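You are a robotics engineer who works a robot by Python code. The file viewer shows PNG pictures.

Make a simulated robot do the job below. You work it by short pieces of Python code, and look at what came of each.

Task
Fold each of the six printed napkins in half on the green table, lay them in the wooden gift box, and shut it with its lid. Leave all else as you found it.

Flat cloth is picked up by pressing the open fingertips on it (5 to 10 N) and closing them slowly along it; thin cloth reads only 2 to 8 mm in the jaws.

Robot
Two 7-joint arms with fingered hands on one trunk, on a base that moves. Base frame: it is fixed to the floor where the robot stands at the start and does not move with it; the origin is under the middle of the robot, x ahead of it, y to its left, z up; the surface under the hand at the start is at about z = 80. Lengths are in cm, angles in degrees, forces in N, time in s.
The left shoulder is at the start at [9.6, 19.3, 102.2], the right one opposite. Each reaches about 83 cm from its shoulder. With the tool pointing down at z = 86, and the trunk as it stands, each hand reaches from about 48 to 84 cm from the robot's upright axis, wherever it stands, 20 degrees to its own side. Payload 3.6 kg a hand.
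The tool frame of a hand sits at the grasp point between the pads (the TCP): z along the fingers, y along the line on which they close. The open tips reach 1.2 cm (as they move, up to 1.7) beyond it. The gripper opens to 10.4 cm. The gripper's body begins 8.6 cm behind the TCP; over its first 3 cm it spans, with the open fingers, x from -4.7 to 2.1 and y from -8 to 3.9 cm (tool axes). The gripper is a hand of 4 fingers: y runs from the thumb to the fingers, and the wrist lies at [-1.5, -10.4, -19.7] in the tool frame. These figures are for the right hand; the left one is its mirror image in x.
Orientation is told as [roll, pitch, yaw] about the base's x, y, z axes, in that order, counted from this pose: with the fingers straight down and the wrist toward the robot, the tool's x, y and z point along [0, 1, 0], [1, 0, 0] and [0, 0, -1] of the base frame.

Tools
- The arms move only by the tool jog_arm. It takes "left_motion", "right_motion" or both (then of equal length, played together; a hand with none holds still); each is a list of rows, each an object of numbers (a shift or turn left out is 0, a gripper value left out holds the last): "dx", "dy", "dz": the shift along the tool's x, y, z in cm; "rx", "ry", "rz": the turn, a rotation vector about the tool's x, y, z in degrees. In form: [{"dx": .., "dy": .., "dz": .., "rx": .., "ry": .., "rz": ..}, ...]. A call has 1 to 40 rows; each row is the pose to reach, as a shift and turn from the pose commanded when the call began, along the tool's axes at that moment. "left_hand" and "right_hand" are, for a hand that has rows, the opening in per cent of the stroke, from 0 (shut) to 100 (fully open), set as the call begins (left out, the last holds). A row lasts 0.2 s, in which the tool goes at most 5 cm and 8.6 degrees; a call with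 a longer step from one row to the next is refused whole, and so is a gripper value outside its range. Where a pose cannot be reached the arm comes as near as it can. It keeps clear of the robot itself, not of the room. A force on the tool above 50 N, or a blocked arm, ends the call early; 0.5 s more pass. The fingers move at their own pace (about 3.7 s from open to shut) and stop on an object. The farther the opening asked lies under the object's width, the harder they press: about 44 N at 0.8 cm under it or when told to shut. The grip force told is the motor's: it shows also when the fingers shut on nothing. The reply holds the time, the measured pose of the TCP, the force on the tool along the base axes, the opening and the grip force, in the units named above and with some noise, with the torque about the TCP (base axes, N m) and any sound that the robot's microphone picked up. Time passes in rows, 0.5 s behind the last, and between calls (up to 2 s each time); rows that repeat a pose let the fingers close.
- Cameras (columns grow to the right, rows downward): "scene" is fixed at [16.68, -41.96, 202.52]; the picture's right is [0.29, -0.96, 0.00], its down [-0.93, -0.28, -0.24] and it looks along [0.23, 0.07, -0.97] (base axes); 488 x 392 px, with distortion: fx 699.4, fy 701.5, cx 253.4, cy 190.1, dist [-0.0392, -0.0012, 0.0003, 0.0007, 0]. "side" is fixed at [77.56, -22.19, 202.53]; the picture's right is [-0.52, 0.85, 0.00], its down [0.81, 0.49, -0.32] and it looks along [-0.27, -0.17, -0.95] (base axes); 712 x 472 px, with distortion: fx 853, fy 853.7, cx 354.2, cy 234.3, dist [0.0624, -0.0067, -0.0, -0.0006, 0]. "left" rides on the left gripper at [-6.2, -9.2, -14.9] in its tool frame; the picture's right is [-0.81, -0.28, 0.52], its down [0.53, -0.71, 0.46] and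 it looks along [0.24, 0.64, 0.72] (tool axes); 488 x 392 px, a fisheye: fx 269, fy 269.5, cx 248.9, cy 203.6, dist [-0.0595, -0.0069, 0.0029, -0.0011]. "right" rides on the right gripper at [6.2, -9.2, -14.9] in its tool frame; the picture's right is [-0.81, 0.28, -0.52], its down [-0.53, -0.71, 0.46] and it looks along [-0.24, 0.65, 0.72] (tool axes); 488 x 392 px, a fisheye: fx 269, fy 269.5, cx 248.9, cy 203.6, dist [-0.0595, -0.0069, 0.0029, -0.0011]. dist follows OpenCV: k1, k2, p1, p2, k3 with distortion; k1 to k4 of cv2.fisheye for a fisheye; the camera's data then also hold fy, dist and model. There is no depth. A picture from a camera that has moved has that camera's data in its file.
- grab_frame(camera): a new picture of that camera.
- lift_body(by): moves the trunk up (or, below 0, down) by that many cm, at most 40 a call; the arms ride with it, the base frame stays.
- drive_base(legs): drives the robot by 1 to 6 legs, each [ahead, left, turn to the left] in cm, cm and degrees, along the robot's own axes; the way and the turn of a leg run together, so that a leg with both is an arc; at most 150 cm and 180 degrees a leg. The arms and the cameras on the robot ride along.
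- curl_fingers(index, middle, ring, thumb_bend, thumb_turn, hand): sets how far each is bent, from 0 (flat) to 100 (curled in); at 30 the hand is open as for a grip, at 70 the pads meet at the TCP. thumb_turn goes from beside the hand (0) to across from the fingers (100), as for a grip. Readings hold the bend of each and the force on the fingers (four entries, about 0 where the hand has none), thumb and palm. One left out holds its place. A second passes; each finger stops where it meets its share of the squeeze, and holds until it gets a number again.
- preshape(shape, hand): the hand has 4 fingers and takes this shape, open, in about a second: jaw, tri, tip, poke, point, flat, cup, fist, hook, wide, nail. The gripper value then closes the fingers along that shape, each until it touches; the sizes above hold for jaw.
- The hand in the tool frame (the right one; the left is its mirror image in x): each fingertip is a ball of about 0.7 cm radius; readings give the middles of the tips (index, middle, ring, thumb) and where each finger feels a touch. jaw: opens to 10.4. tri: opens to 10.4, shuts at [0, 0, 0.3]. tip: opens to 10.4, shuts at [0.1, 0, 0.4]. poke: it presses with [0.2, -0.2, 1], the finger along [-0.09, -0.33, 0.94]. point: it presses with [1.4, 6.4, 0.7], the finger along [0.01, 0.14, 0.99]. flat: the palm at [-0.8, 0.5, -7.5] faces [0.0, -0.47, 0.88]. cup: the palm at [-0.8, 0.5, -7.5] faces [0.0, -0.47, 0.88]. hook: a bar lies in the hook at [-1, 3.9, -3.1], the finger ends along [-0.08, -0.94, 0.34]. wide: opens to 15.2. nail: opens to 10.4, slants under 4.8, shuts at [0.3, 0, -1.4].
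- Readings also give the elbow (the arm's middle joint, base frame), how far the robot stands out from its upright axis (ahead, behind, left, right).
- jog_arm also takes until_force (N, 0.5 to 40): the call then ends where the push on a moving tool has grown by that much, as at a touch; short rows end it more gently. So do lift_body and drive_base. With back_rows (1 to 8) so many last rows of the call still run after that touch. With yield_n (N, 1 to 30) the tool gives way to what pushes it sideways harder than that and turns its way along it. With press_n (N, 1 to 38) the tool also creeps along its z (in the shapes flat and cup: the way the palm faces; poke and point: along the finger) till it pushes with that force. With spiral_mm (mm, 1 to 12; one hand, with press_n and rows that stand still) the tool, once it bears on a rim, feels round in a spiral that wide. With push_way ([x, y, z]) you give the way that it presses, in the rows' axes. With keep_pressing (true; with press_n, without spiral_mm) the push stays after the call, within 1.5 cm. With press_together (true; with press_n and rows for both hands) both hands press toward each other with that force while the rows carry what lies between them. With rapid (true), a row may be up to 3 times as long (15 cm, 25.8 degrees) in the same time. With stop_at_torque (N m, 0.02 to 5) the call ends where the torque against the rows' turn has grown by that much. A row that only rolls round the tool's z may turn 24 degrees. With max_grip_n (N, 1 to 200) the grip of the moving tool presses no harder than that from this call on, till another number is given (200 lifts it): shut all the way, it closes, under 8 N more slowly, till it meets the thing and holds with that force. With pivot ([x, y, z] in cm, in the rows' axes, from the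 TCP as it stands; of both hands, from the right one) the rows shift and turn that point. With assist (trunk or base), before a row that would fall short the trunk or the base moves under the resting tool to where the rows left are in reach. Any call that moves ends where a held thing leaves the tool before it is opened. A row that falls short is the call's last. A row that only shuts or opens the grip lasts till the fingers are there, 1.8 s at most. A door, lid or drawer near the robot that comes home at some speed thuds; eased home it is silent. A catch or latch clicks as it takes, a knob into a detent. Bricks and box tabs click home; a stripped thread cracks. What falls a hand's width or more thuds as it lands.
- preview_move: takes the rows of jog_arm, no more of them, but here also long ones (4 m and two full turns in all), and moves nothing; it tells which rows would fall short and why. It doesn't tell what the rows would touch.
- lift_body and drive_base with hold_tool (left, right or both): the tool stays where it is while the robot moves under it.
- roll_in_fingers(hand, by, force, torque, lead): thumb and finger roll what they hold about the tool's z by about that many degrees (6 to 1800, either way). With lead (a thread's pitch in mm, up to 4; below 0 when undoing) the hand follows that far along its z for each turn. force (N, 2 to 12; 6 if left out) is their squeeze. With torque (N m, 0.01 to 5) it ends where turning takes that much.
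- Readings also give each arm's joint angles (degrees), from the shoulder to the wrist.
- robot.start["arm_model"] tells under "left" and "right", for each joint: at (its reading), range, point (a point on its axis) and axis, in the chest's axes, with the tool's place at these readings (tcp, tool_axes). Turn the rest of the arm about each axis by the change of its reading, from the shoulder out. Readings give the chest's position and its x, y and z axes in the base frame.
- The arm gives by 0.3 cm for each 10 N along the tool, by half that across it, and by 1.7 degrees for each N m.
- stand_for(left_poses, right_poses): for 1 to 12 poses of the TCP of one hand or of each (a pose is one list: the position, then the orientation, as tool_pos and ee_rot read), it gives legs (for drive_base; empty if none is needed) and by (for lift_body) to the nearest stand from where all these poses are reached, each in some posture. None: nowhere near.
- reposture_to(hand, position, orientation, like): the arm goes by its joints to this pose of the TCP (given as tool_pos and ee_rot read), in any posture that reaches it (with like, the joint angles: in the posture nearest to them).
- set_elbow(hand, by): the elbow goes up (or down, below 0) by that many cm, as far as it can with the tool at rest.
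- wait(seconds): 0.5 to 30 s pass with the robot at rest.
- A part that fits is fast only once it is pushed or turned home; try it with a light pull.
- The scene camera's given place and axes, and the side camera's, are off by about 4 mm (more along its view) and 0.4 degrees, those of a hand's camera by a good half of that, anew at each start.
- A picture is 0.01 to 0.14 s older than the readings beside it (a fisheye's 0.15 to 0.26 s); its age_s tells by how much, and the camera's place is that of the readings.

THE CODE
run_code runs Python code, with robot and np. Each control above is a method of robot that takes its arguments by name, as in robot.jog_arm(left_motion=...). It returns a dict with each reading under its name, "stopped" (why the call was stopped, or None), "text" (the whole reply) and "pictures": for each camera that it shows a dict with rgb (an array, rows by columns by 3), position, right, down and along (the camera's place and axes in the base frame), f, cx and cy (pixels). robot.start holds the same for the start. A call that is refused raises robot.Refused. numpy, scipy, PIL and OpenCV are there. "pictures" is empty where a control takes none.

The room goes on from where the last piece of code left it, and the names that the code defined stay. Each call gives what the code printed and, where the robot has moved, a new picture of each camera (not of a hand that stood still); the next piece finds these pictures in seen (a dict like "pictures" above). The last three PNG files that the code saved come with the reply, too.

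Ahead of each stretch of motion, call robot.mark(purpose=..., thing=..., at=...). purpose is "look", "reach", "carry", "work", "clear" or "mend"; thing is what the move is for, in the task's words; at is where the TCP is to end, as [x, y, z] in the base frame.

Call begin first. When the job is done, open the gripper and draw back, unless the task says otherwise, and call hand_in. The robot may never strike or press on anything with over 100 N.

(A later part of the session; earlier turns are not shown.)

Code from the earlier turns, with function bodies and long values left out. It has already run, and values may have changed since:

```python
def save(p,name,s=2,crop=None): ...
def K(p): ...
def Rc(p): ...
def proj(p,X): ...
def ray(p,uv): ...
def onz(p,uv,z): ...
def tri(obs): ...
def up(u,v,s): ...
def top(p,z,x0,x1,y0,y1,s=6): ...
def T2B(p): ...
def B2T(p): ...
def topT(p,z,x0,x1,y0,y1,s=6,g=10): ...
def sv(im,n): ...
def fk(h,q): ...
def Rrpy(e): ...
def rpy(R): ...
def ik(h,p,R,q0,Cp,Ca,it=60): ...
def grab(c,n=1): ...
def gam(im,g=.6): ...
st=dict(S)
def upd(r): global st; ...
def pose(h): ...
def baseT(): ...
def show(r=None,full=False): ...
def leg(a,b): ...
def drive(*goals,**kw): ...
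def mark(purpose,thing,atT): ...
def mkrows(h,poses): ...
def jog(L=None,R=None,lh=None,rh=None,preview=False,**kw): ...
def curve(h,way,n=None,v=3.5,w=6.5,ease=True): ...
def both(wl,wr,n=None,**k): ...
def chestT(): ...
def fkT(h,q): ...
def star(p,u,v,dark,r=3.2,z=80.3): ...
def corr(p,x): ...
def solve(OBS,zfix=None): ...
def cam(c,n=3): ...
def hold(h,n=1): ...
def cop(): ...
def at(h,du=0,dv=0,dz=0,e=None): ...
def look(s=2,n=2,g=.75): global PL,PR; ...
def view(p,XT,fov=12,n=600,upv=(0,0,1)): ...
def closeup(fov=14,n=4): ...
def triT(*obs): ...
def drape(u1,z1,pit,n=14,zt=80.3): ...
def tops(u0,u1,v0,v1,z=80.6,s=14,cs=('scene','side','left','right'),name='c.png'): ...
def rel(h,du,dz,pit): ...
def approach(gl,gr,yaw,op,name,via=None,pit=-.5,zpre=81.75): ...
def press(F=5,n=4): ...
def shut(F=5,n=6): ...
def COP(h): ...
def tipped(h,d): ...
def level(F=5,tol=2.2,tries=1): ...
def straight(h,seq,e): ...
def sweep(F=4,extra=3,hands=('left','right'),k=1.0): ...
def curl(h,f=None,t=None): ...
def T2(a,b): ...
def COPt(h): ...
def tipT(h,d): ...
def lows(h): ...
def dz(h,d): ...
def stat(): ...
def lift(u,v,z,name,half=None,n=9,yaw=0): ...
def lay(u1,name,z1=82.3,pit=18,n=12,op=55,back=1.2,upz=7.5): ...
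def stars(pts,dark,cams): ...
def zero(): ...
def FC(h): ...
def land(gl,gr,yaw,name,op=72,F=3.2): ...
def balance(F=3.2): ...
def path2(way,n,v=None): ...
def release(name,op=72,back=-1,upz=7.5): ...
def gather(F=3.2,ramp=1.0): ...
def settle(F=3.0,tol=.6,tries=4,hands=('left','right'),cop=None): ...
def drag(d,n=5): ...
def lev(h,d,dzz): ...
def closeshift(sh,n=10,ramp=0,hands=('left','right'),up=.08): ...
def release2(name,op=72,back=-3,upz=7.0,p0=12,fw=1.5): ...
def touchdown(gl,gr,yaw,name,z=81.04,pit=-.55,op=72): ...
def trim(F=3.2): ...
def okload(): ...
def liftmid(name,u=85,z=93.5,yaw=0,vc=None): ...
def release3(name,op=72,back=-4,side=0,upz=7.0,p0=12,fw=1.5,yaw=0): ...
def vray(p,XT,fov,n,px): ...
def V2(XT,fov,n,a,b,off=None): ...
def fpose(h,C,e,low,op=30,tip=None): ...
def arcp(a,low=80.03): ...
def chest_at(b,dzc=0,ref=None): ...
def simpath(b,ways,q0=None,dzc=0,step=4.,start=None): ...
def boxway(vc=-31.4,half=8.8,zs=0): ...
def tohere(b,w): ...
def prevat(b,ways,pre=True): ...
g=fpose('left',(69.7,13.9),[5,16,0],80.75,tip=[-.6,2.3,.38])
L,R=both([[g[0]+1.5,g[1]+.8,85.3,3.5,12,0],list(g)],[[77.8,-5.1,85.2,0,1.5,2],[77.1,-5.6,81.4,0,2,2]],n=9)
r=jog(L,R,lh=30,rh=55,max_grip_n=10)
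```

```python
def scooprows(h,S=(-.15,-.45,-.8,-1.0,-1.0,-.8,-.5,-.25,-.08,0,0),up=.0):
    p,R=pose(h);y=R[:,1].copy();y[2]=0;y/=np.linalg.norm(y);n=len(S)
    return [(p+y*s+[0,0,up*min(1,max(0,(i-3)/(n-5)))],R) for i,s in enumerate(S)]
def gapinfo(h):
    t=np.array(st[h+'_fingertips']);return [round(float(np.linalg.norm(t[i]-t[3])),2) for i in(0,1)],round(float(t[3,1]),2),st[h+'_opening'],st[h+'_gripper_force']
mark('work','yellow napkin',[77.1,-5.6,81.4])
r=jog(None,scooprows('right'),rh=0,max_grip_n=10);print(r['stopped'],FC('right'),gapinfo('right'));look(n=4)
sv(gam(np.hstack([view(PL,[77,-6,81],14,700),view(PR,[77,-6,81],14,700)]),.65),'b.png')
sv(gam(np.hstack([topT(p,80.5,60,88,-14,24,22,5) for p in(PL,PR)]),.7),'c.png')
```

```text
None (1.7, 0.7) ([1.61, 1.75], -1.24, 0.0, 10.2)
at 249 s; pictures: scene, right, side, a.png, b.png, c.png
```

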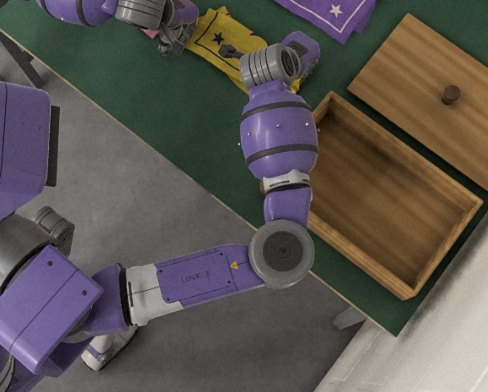

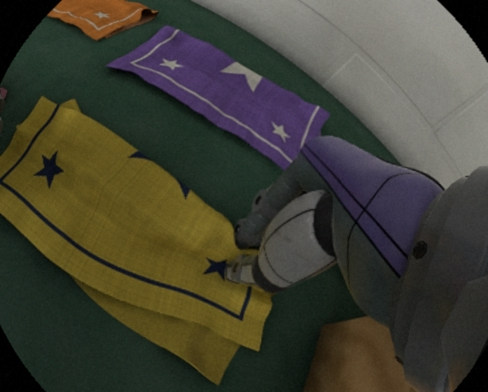

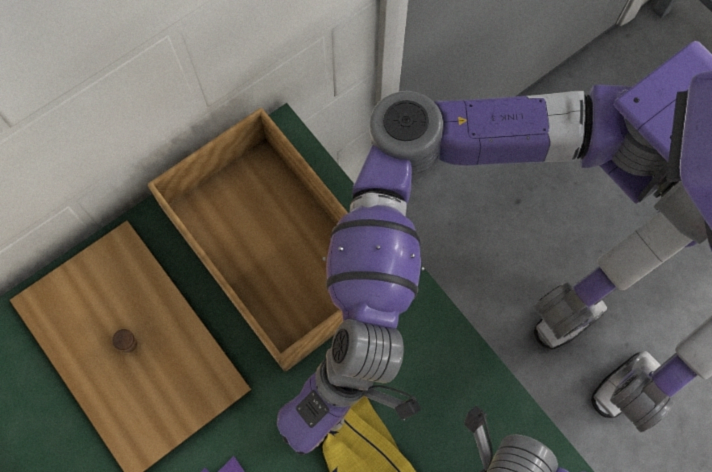

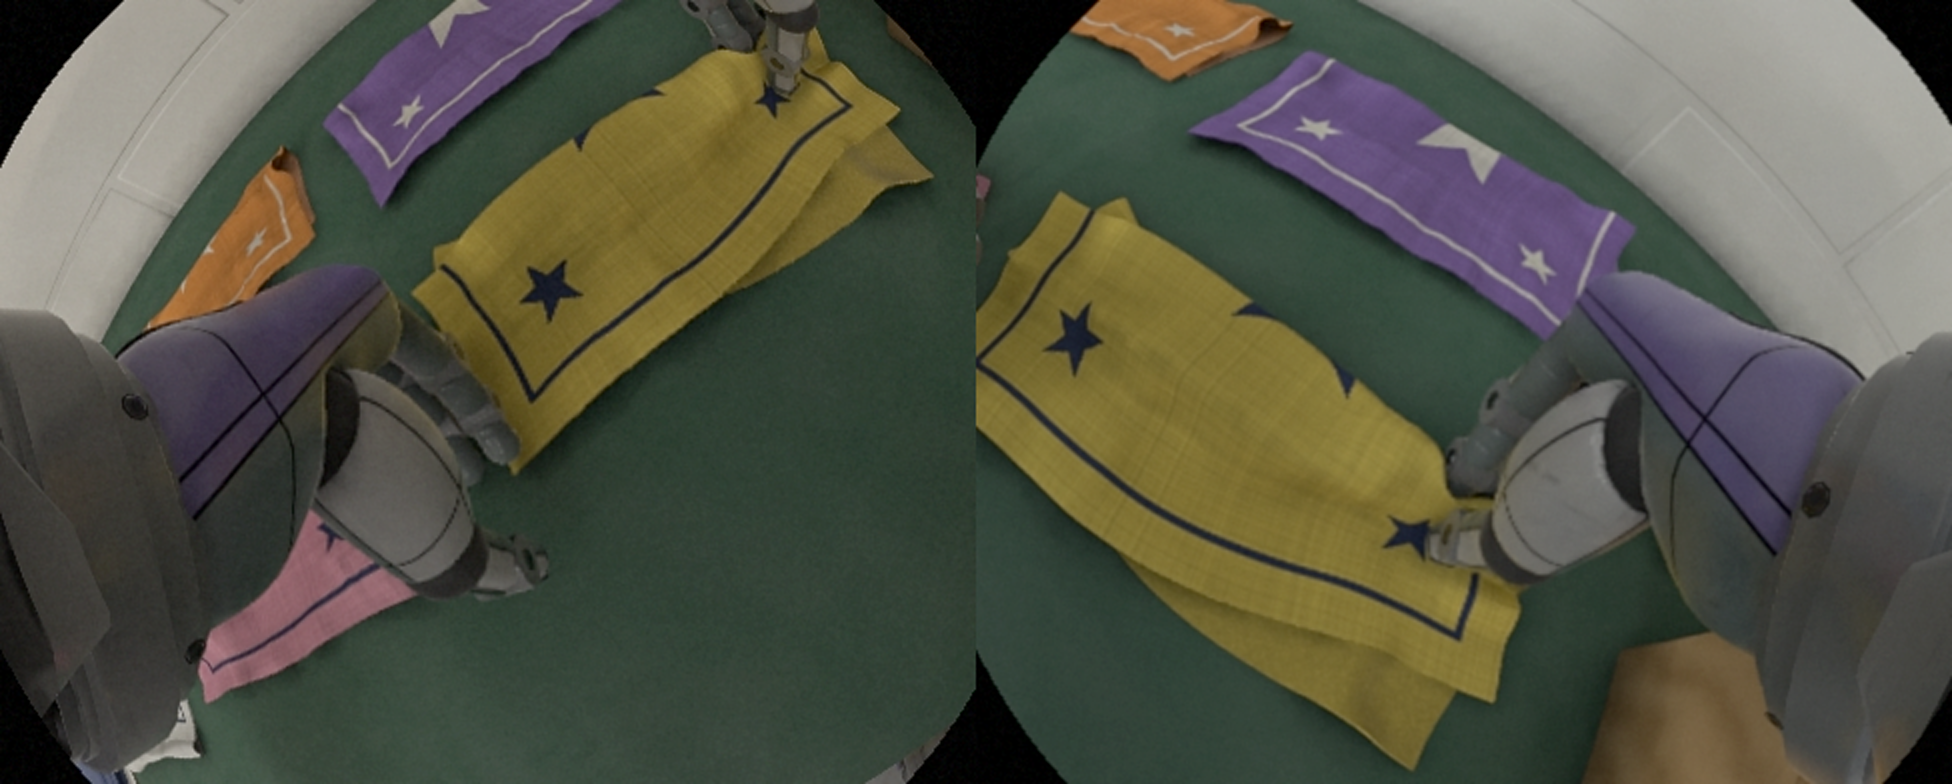

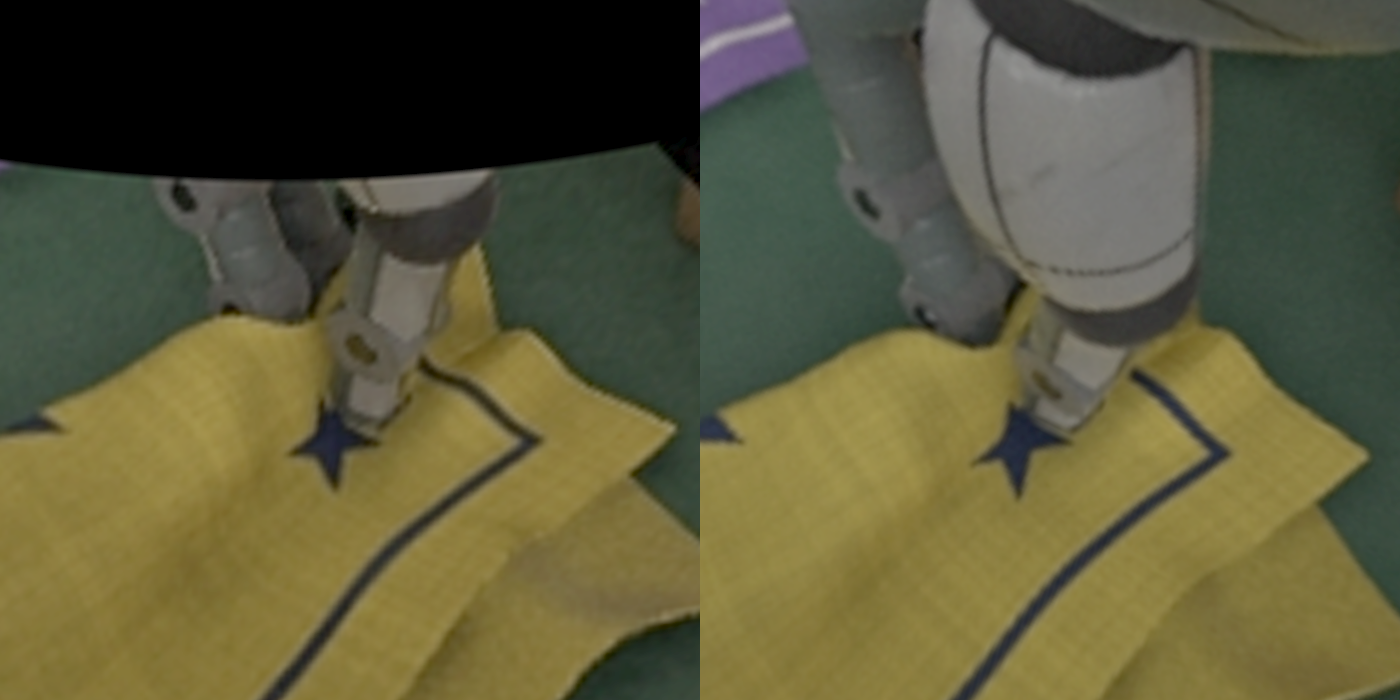

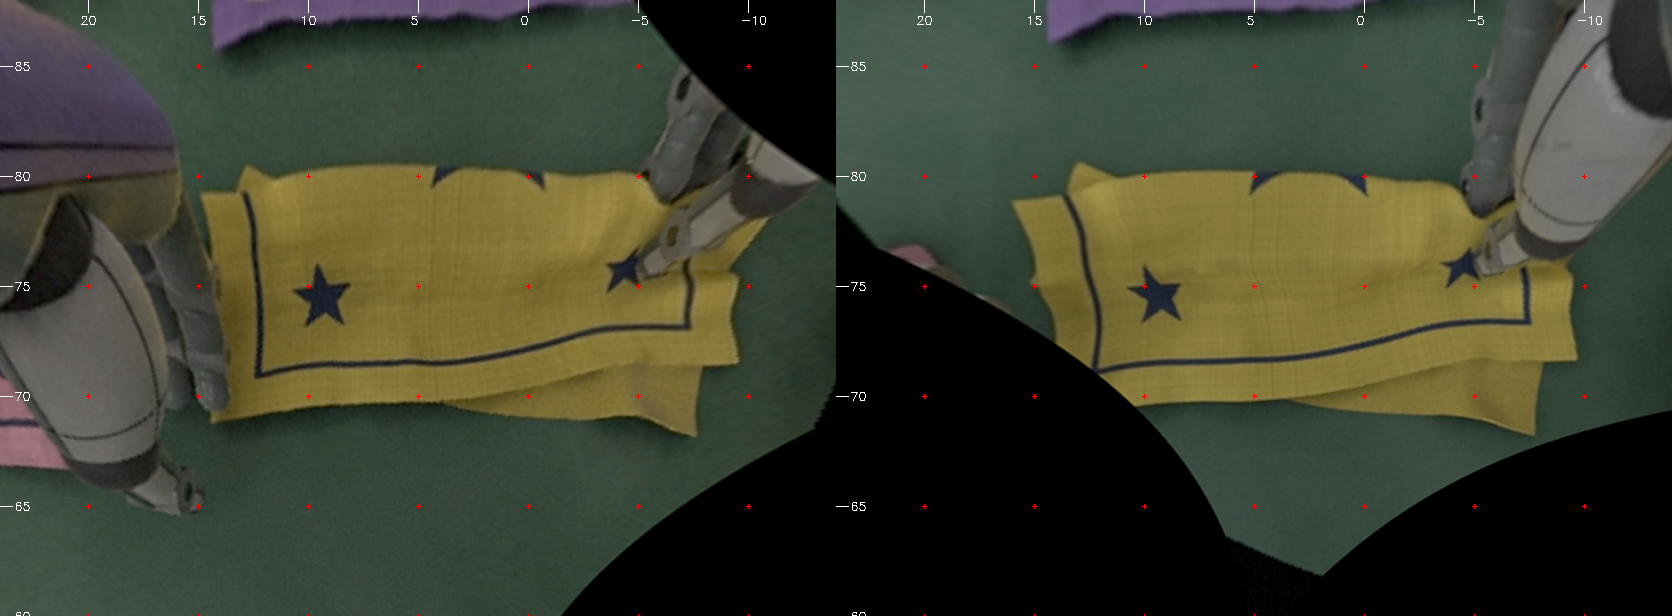

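```python
tip=st['left_fingertips'][0]
def lp(C,yaw,low=80.03):
    g=fpose('left',C,[5,16,yaw],low,tip=tip);return (g[:3],Rrpy(g[3:]))
C0=np.array([70.0,13.1]);C1=np.array([65.1,11.4])
mark('mend','yellow napkin',lp(C1,8)[0])
r=jog([lp(C0+[-.1,.3],0,80.6),lp(C0,0,80.3),lp(C0,0,80.03)],None);print(r['stopped'],FC('left'),lows('left'))
F=FC('left')[0]
if 1.0<F<5:
    d=pose('left')[0][2]-lp(C0,0)[0][2]
    r=jog([(lp(C0+(C1-C0)*s+[0,.5*s*(1-s)*2],8*s)[0]+[0,0,d],lp(C0,8*s)[1]) for s in(.04,.14,.3,.48,.66,.82,.94,1)],None);print(r['stopped'],FC('left'),lows('left'))
look(n=5)
sv(gam(np.hstack([topT(p,80.5,58,86,-14,24,22,5) for p in(PL,PR)]),.7),'c.png')
sv(gam(np.hstack([view(PL,[76,11,81],16,700),view(PR,[76,11,81],16,700)]),.65),'b.png')
```

```text
None (3.6, 1.7) [80.14 80.25 80.73 81.52]
None (5.3, 1.4) [80.16 80.27 80.76 81.53]
at 252 s; pictures: scene, left, side, a.png, c.png, b.png
```

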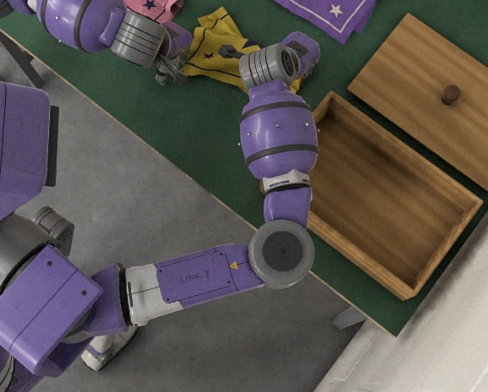

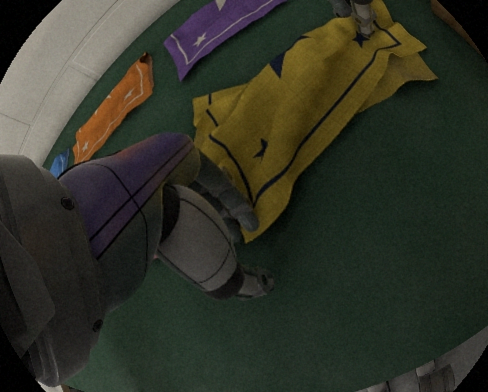

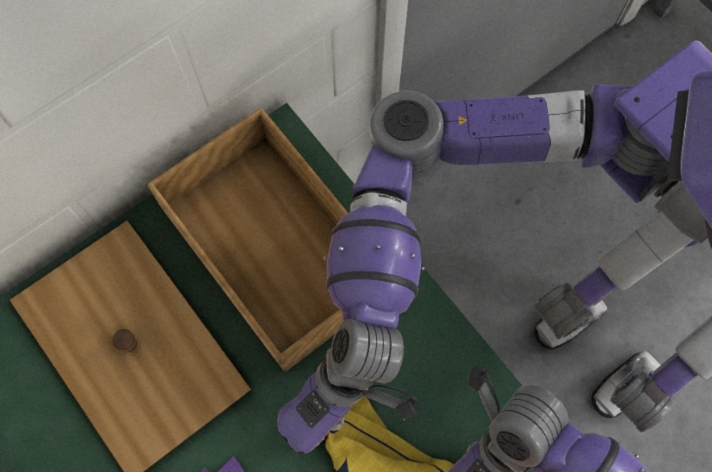

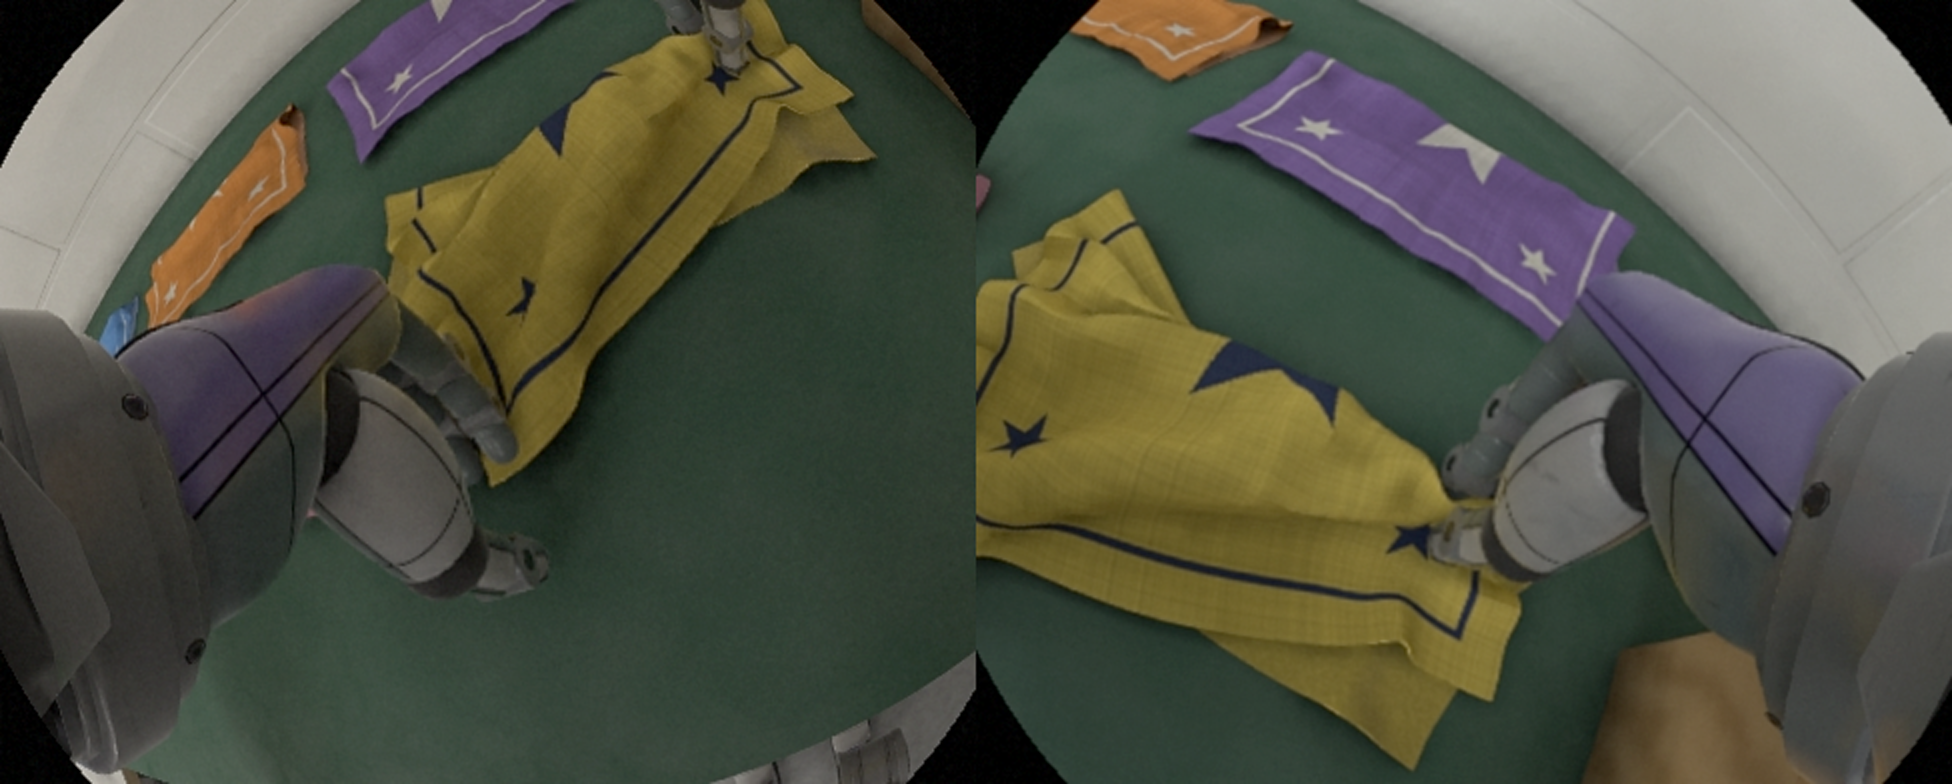

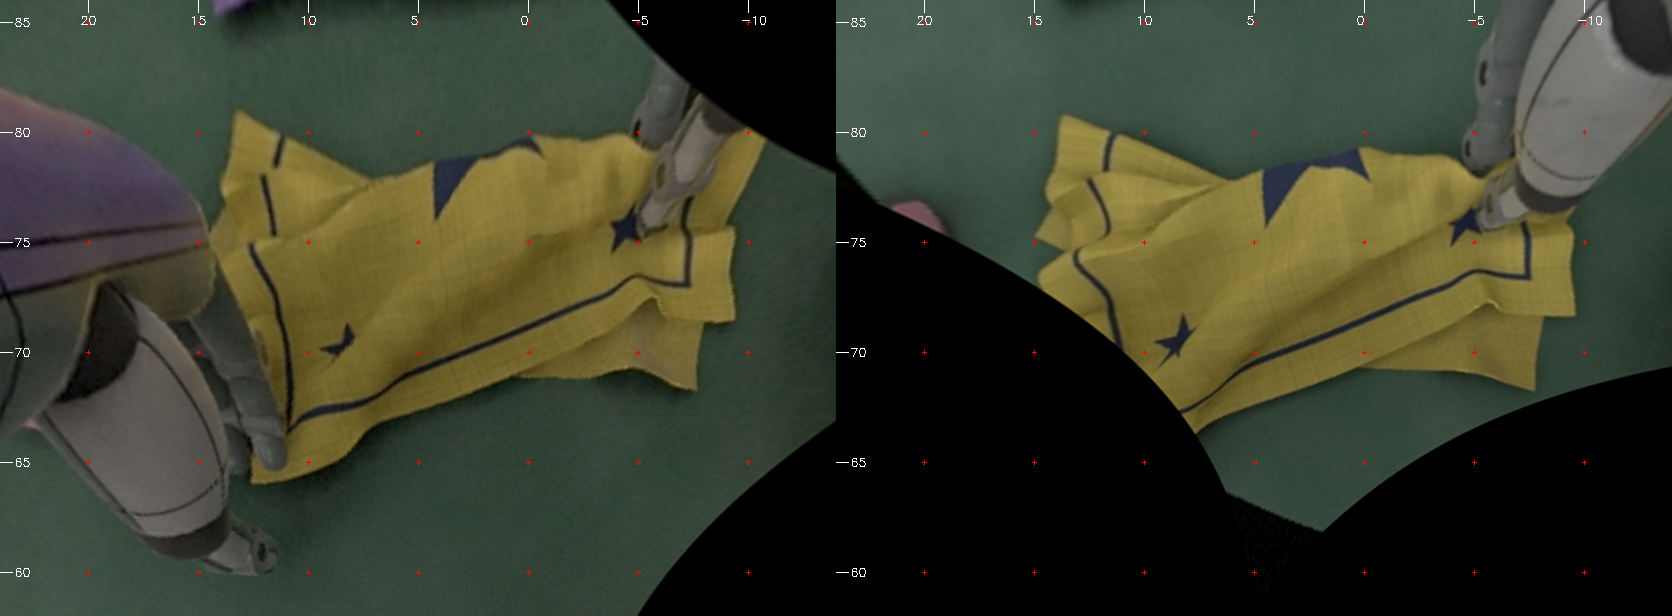

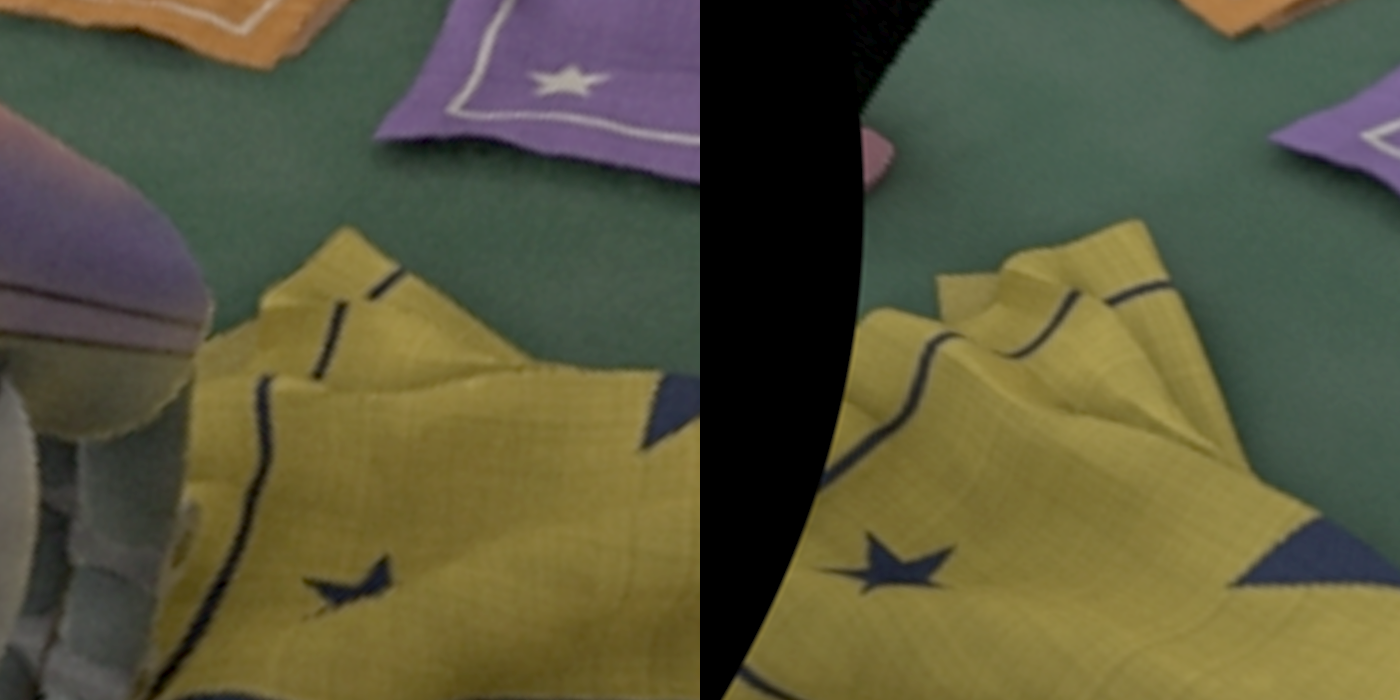

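```python
for nm,a,b in [('hump line',(267,377),(945,336)),('valley line',(318,378),(1010,357)),('lip2 line',(342,302),(1079,291)),('flap line start',(370,299),(1107,304)),('flap line end',(404,269),(1172,285)),('flap corner',(346,227),(1141,220)),('lip2 edge',(262,298),(1000,266)),('star low L',(640,452),(1227,586))]:
    print(nm,V2([76,11,81],16,700,a,b))
S1=cam('scene',12)
sv(gam(np.hstack([view(S1,[76,10,81],18,700),view(PL,[76,10,81],12,700)]),.7),'b.png')
```

```text
hump line (array([74. , 12.1, 81.6]), [array([-1. , -0.2]), array([0.2, 1.2])])
valley line (array([75.2, 11.5, 80.7]), [array([-0.7, -0.1]), array([0.2, 0.8])])
lip2 line (array([77.5, 11.9, 81.1]), [array([-1.1, -0.2]), array([0.2, 1.4])])
flap line start (array([77.9, 11.3, 81. ]), [array([-0.5, -0.1]), array([0.1, 0.7])])
flap line end (array([79.8, 11.2, 80.6]), [array([-0.7, -0.1]), array([0.2, 0.9])])
flap corner (array([80.2, 12.9, 81.2]), [array([-1. , -0.2]), array([0.1, 1.2])])
lip2 edge (array([76.2, 13.3, 81.7]), [array([-0.2, -0.1]), array([0. , 0.3])])
star low L (array([75.3,  4.3, 81.2]), [array([-0.7, -0. ]), array([0.4, 0.8])])
at 252 s; pictures: b.png
```

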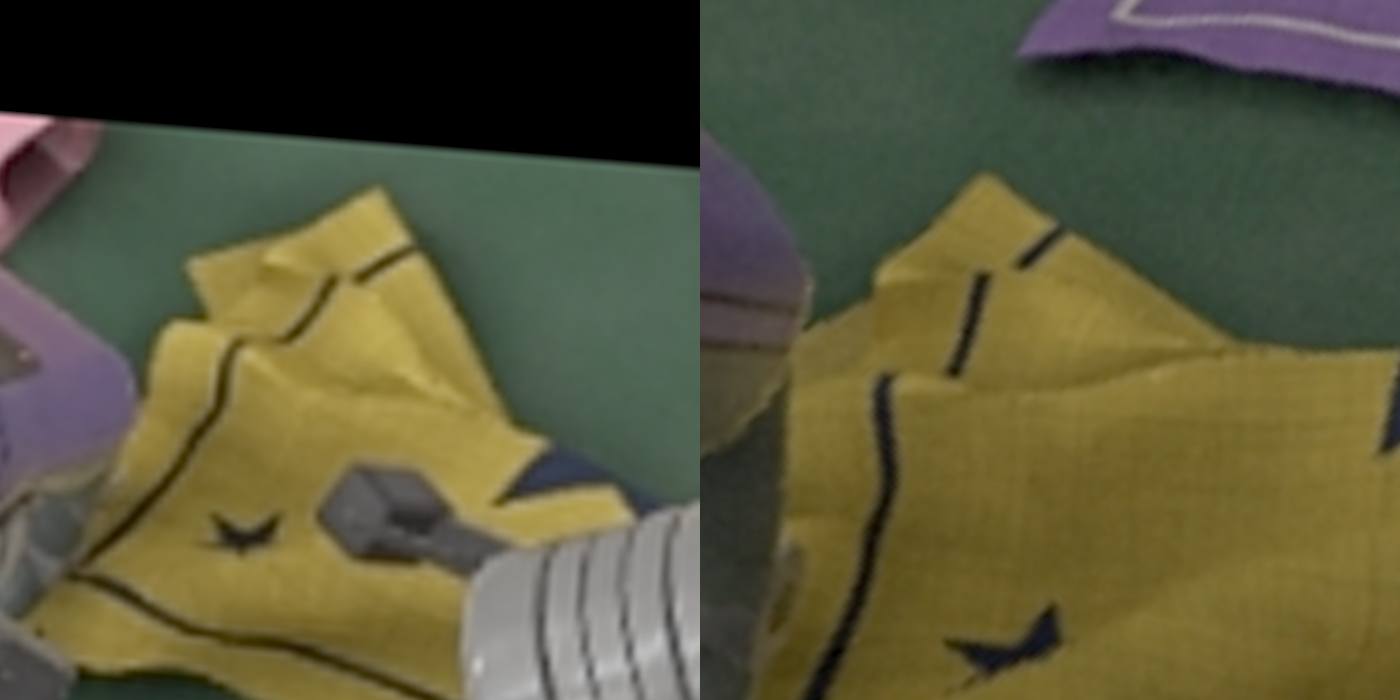

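```python
def tpose(uf,v,y,th,low,yaw):
    """fingers at uf, tips y from the TCP, pitch th<0, thumb's lowest point at low"""
    t=np.radians(-th);d=y*np.cos(t)+.4*np.sin(t);a=np.radians(yaw)
    return [uf-d*np.cos(a),v-d*np.sin(a),low+.7+.31*np.cos(t)+y*np.sin(t),0,th,yaw]
g=tpose(76.0,11.2,3.3,-6,80.5,2)
mark('mend','yellow napkin',g[:3])
p,Rl=pose('left');e=rpy(Rl)
L=curve('left',[[p[0]+.2,p[1],p[2]+1.6,4,13,7],[68.5,11.3,85.0,1.5,2,4],[g[0]-.3,g[1],83.6,0,-5.5,2],g],n=10)
t=jog(L,None,preview=True)['text'];print(t[:200])
if t.startswith('every'):
    r=jog(L,None,lh=50,max_grip_n=10);print(r['stopped'],FC('left'));stat();look(n=5)
    sv(gam(np.hstack([view(PL,[74,11,81],14,700),view(PR,[74,11,81],14,700)]),.65),'b.png')
```

```text
every row is in reach
left fingertips at the last pose, as now bent (base frame): [[73.6, -17.1, 81.4], [74.3, -15.5, 81.4], [74.8, -14.0, 81.8], [69.5, -15.0, 81.1]]
None (-0.2, -0.4)
   left [72.58 11.03 81.6 ] [ 0.1 -5.7  1.8] F [ 0.1 -0.3 -0.5] cop 1.6 lows [80.9  80.89 81.23 80.35] ff [0.0, 0.1, 0.1, 0.1, 0.0, 0.0]
   right [77.06 -5.54 81.45] [0.  2.1 1.7] F [-0.3  1.   1.7] cop 0.0 lows [80.34 80.28 80.83 80.4 ] ff [0.0, 0.0, 0.0, 0.0, 0.1, 0.0]
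at 254 s; pictures: scene, left, side, a.png, b.png
```

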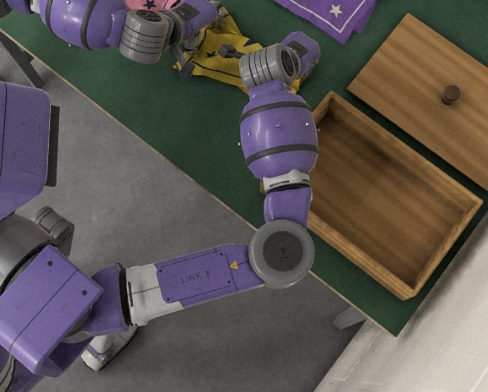

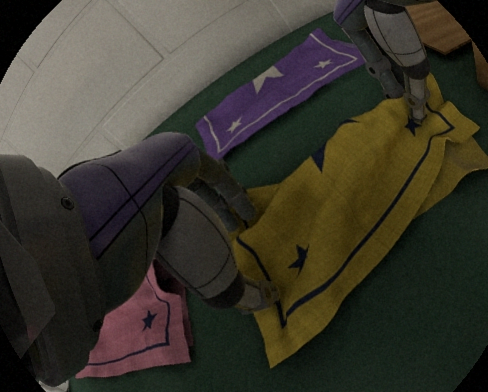

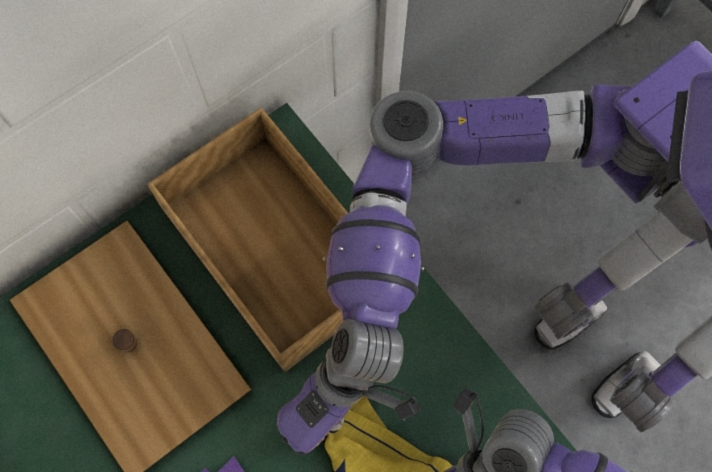

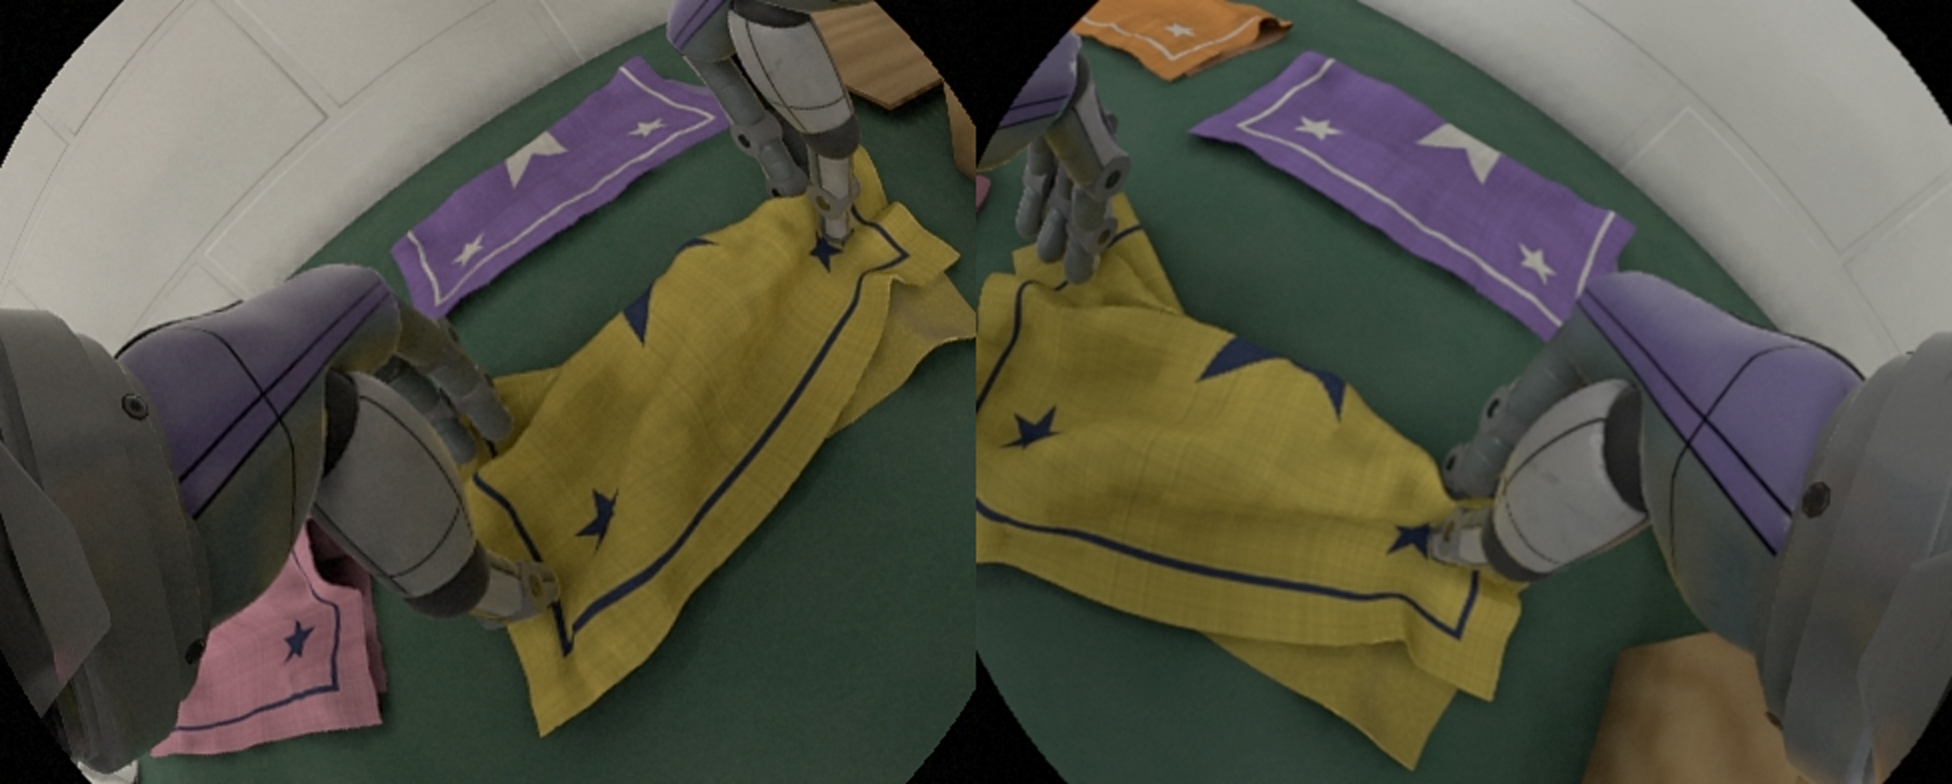

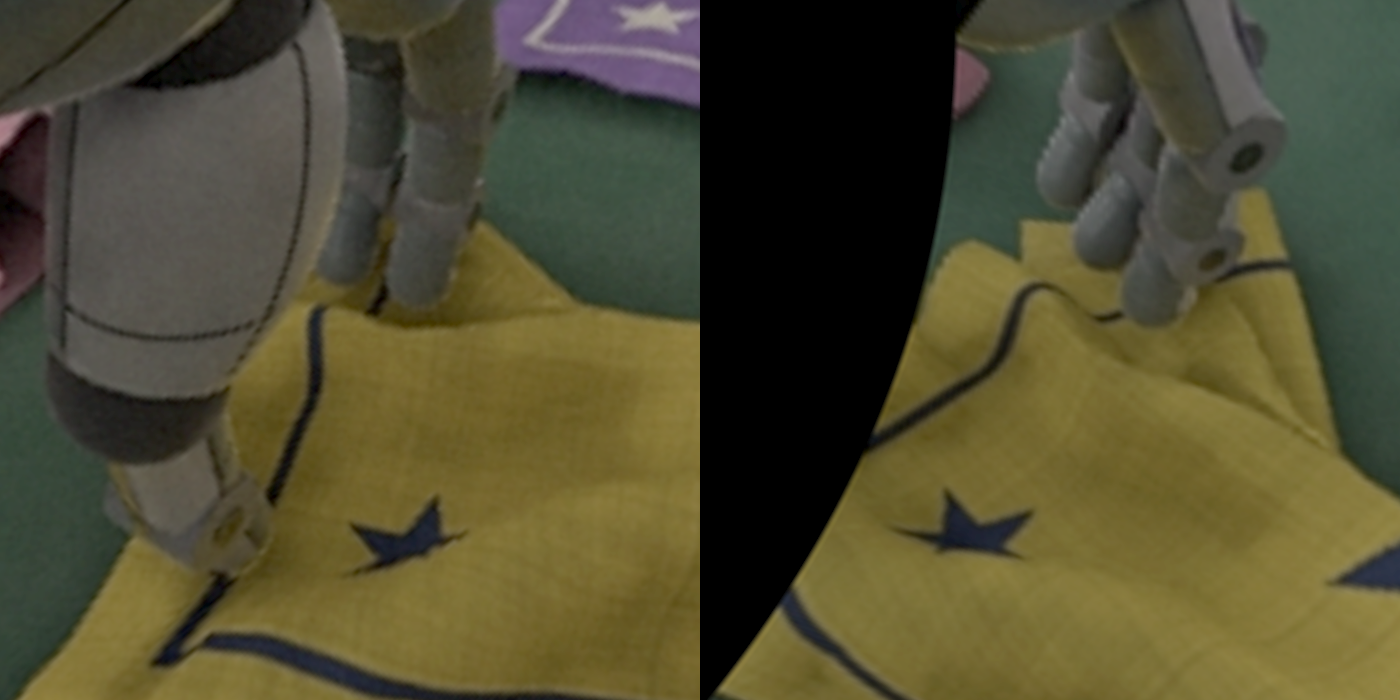

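```python
zero()
rows=[]
for k in range(1,13):
    y=max(.8,3.2-.24*k);th=-min(14,np.degrees(np.arcsin(min(.9,.69/(2*y)))))
    low=np.interp(k,[1,2,3,6,10],[80.3,80.15,80.05,80.05,80.5]);uf=np.interp(k,[1,6,10],[76,75.9,75.6])
    g=tpose(uf,11.2,y,th,low,2);rows.append((np.array(g[:3]),Rrpy(g[3:])))
mark('mend','yellow napkin',rows[-1][0])
r=jog(rows,None,lh=0,max_grip_n=10);print(r['stopped'],FC('left'),gapinfo('left'));stat();look(n=5)
sv(gam(np.hstack([view(PL,[74,11,81],14,700),view(PR,[74,11,81],14,700)]),.65),'b.png')
```

```text
None (0.7, -0.6) ([1.44, 1.63], -1.12, 0.0, 9.9)
   left [74.64 11.18 81.7 ] [  0. -14.   2.] F [ 0.1 -0.2  0.2] cop 1.1 lows [80.61 80.59 80.88 80.4 ] ff [0.1, 0.1, 0.0, 0.0, 0.1, 0.1]
   right [77.05 -5.54 81.45] [0.  2.1 1.7] F [-0.3  1.1  1.8] cop -0.4 lows [80.34 80.28 80.83 80.4 ] ff [0.0, 0.0, 0.0, 0.0, 0.0, 0.0]
at 257 s; pictures: scene, left, side, a.png, b.png
```

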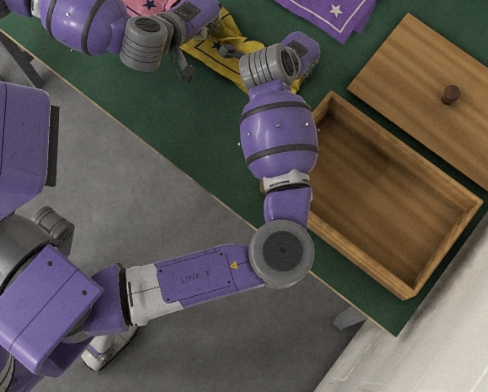

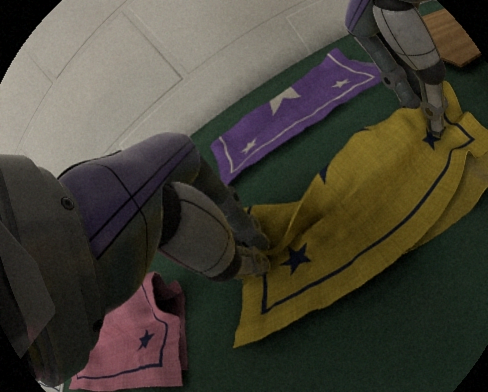

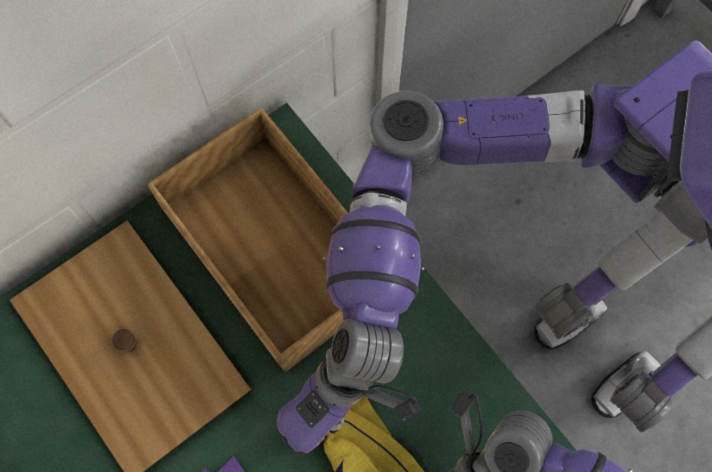

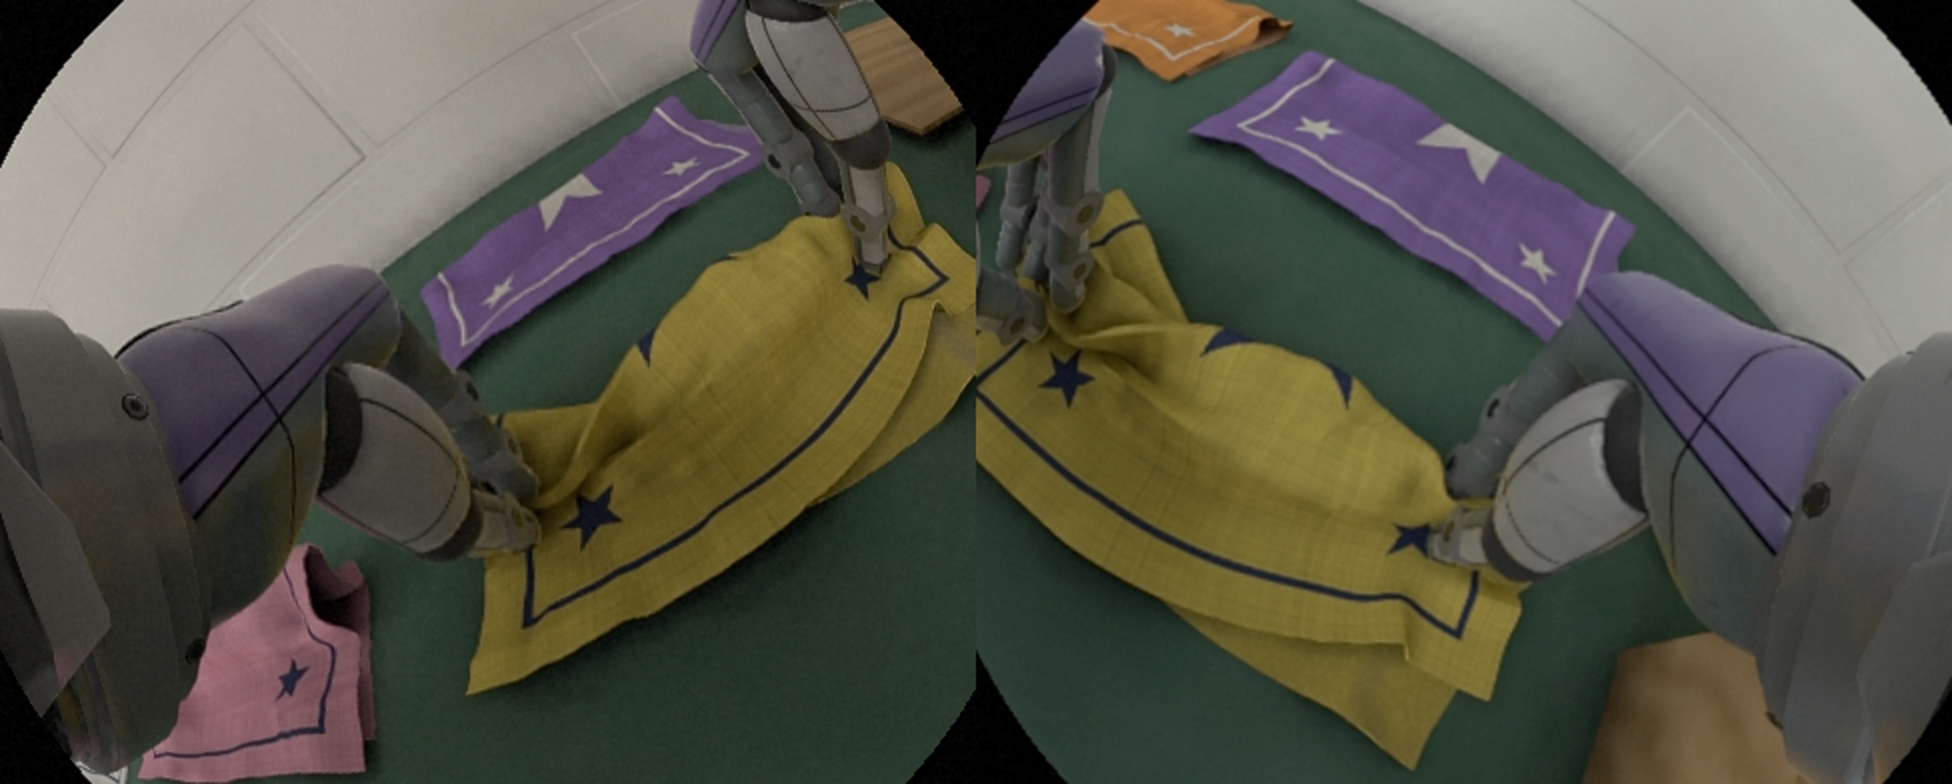

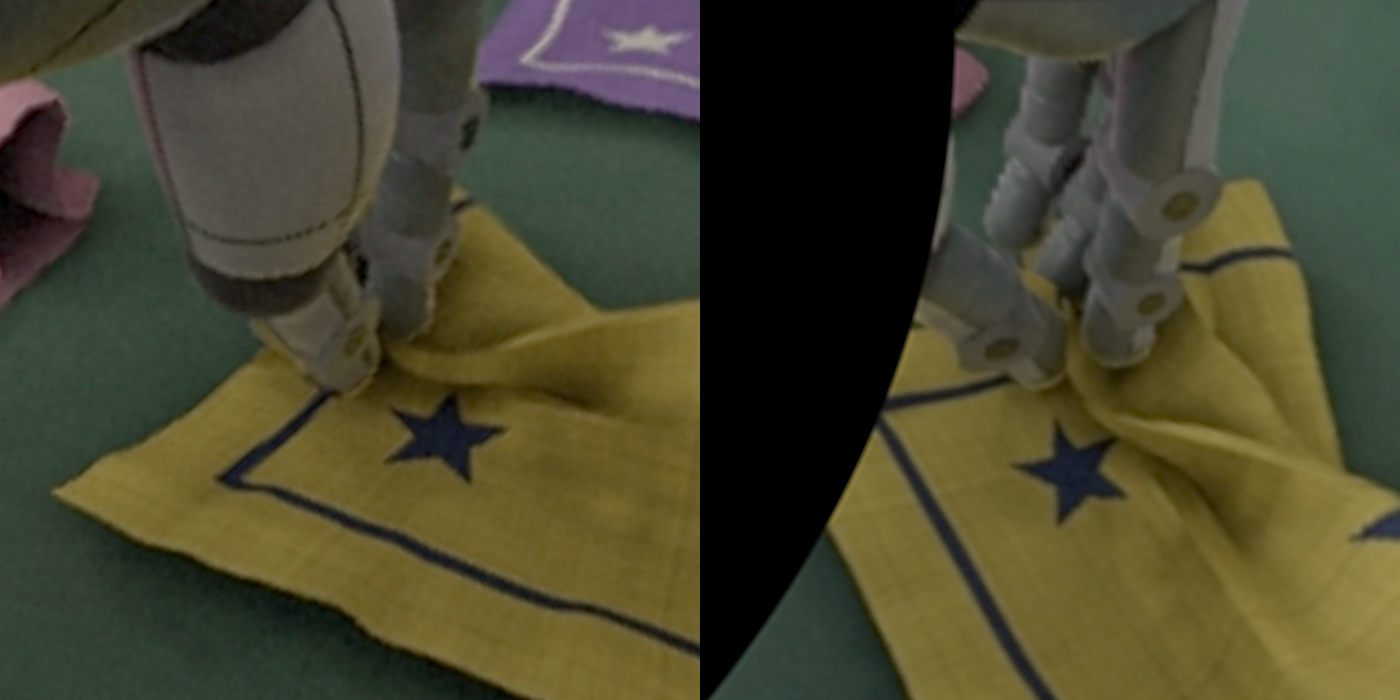

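```python
mark('mend','yellow napkin',[64.5,3,95.8])
L,R=both([[74.6,11.3,84,0,-13,2],[72,11.7,91.5,0,-10,1],[64.5,12,95.8,0,-7,0]],[[76.8,-5.6,83.8,0,1,1.7],[73,-5.8,91.5,0,-3,1],[64.5,-6,95.8,0,-7,0]],n=12)
t=jog(L,R,preview=True)['text'];print(t[:150])
if t.startswith('every'):
    r=jog(L,R);print(r['stopped'],gapinfo('left'),gapinfo('right'));show();look(n=5)
```

```text
every row is in reach
left fingertips at the last pose, as now bent (base frame): [[64.5, -12.7, 95.4], [65.1, -11.0, 95.3], [65.6, -9.4, 95.7], [63.6
None ([1.41, 1.53], -1.03, 0.0, 10.4) ([1.39, 1.38], -0.98, 0.0, 10.4)
t 260.3 stopped: None base [11.5 11.9  0. ] chest [ 19.5  11.8 103.5] out [57.0, 29.0, 36.0, 51.0]
  left [64.53 12.   95.81] [-0.  -7.1  0.1] F [ 0.3  0.3 -0.3] open 0.0 grip 10.4 elb [ 50.  42. 107.] q [ 134   25  -75  115   59 -102   83]
  right [64.52 -6.09 95.71] [-0.1 -6.9  0.2] F [ 0.3  0.1 -0.1] open 0.0 grip 10.4 elb [ 39. -33. 106.] q [136  58 -77 125  66 -87  65]
at 260 s; pictures: scene, right, left, side, a.png
```

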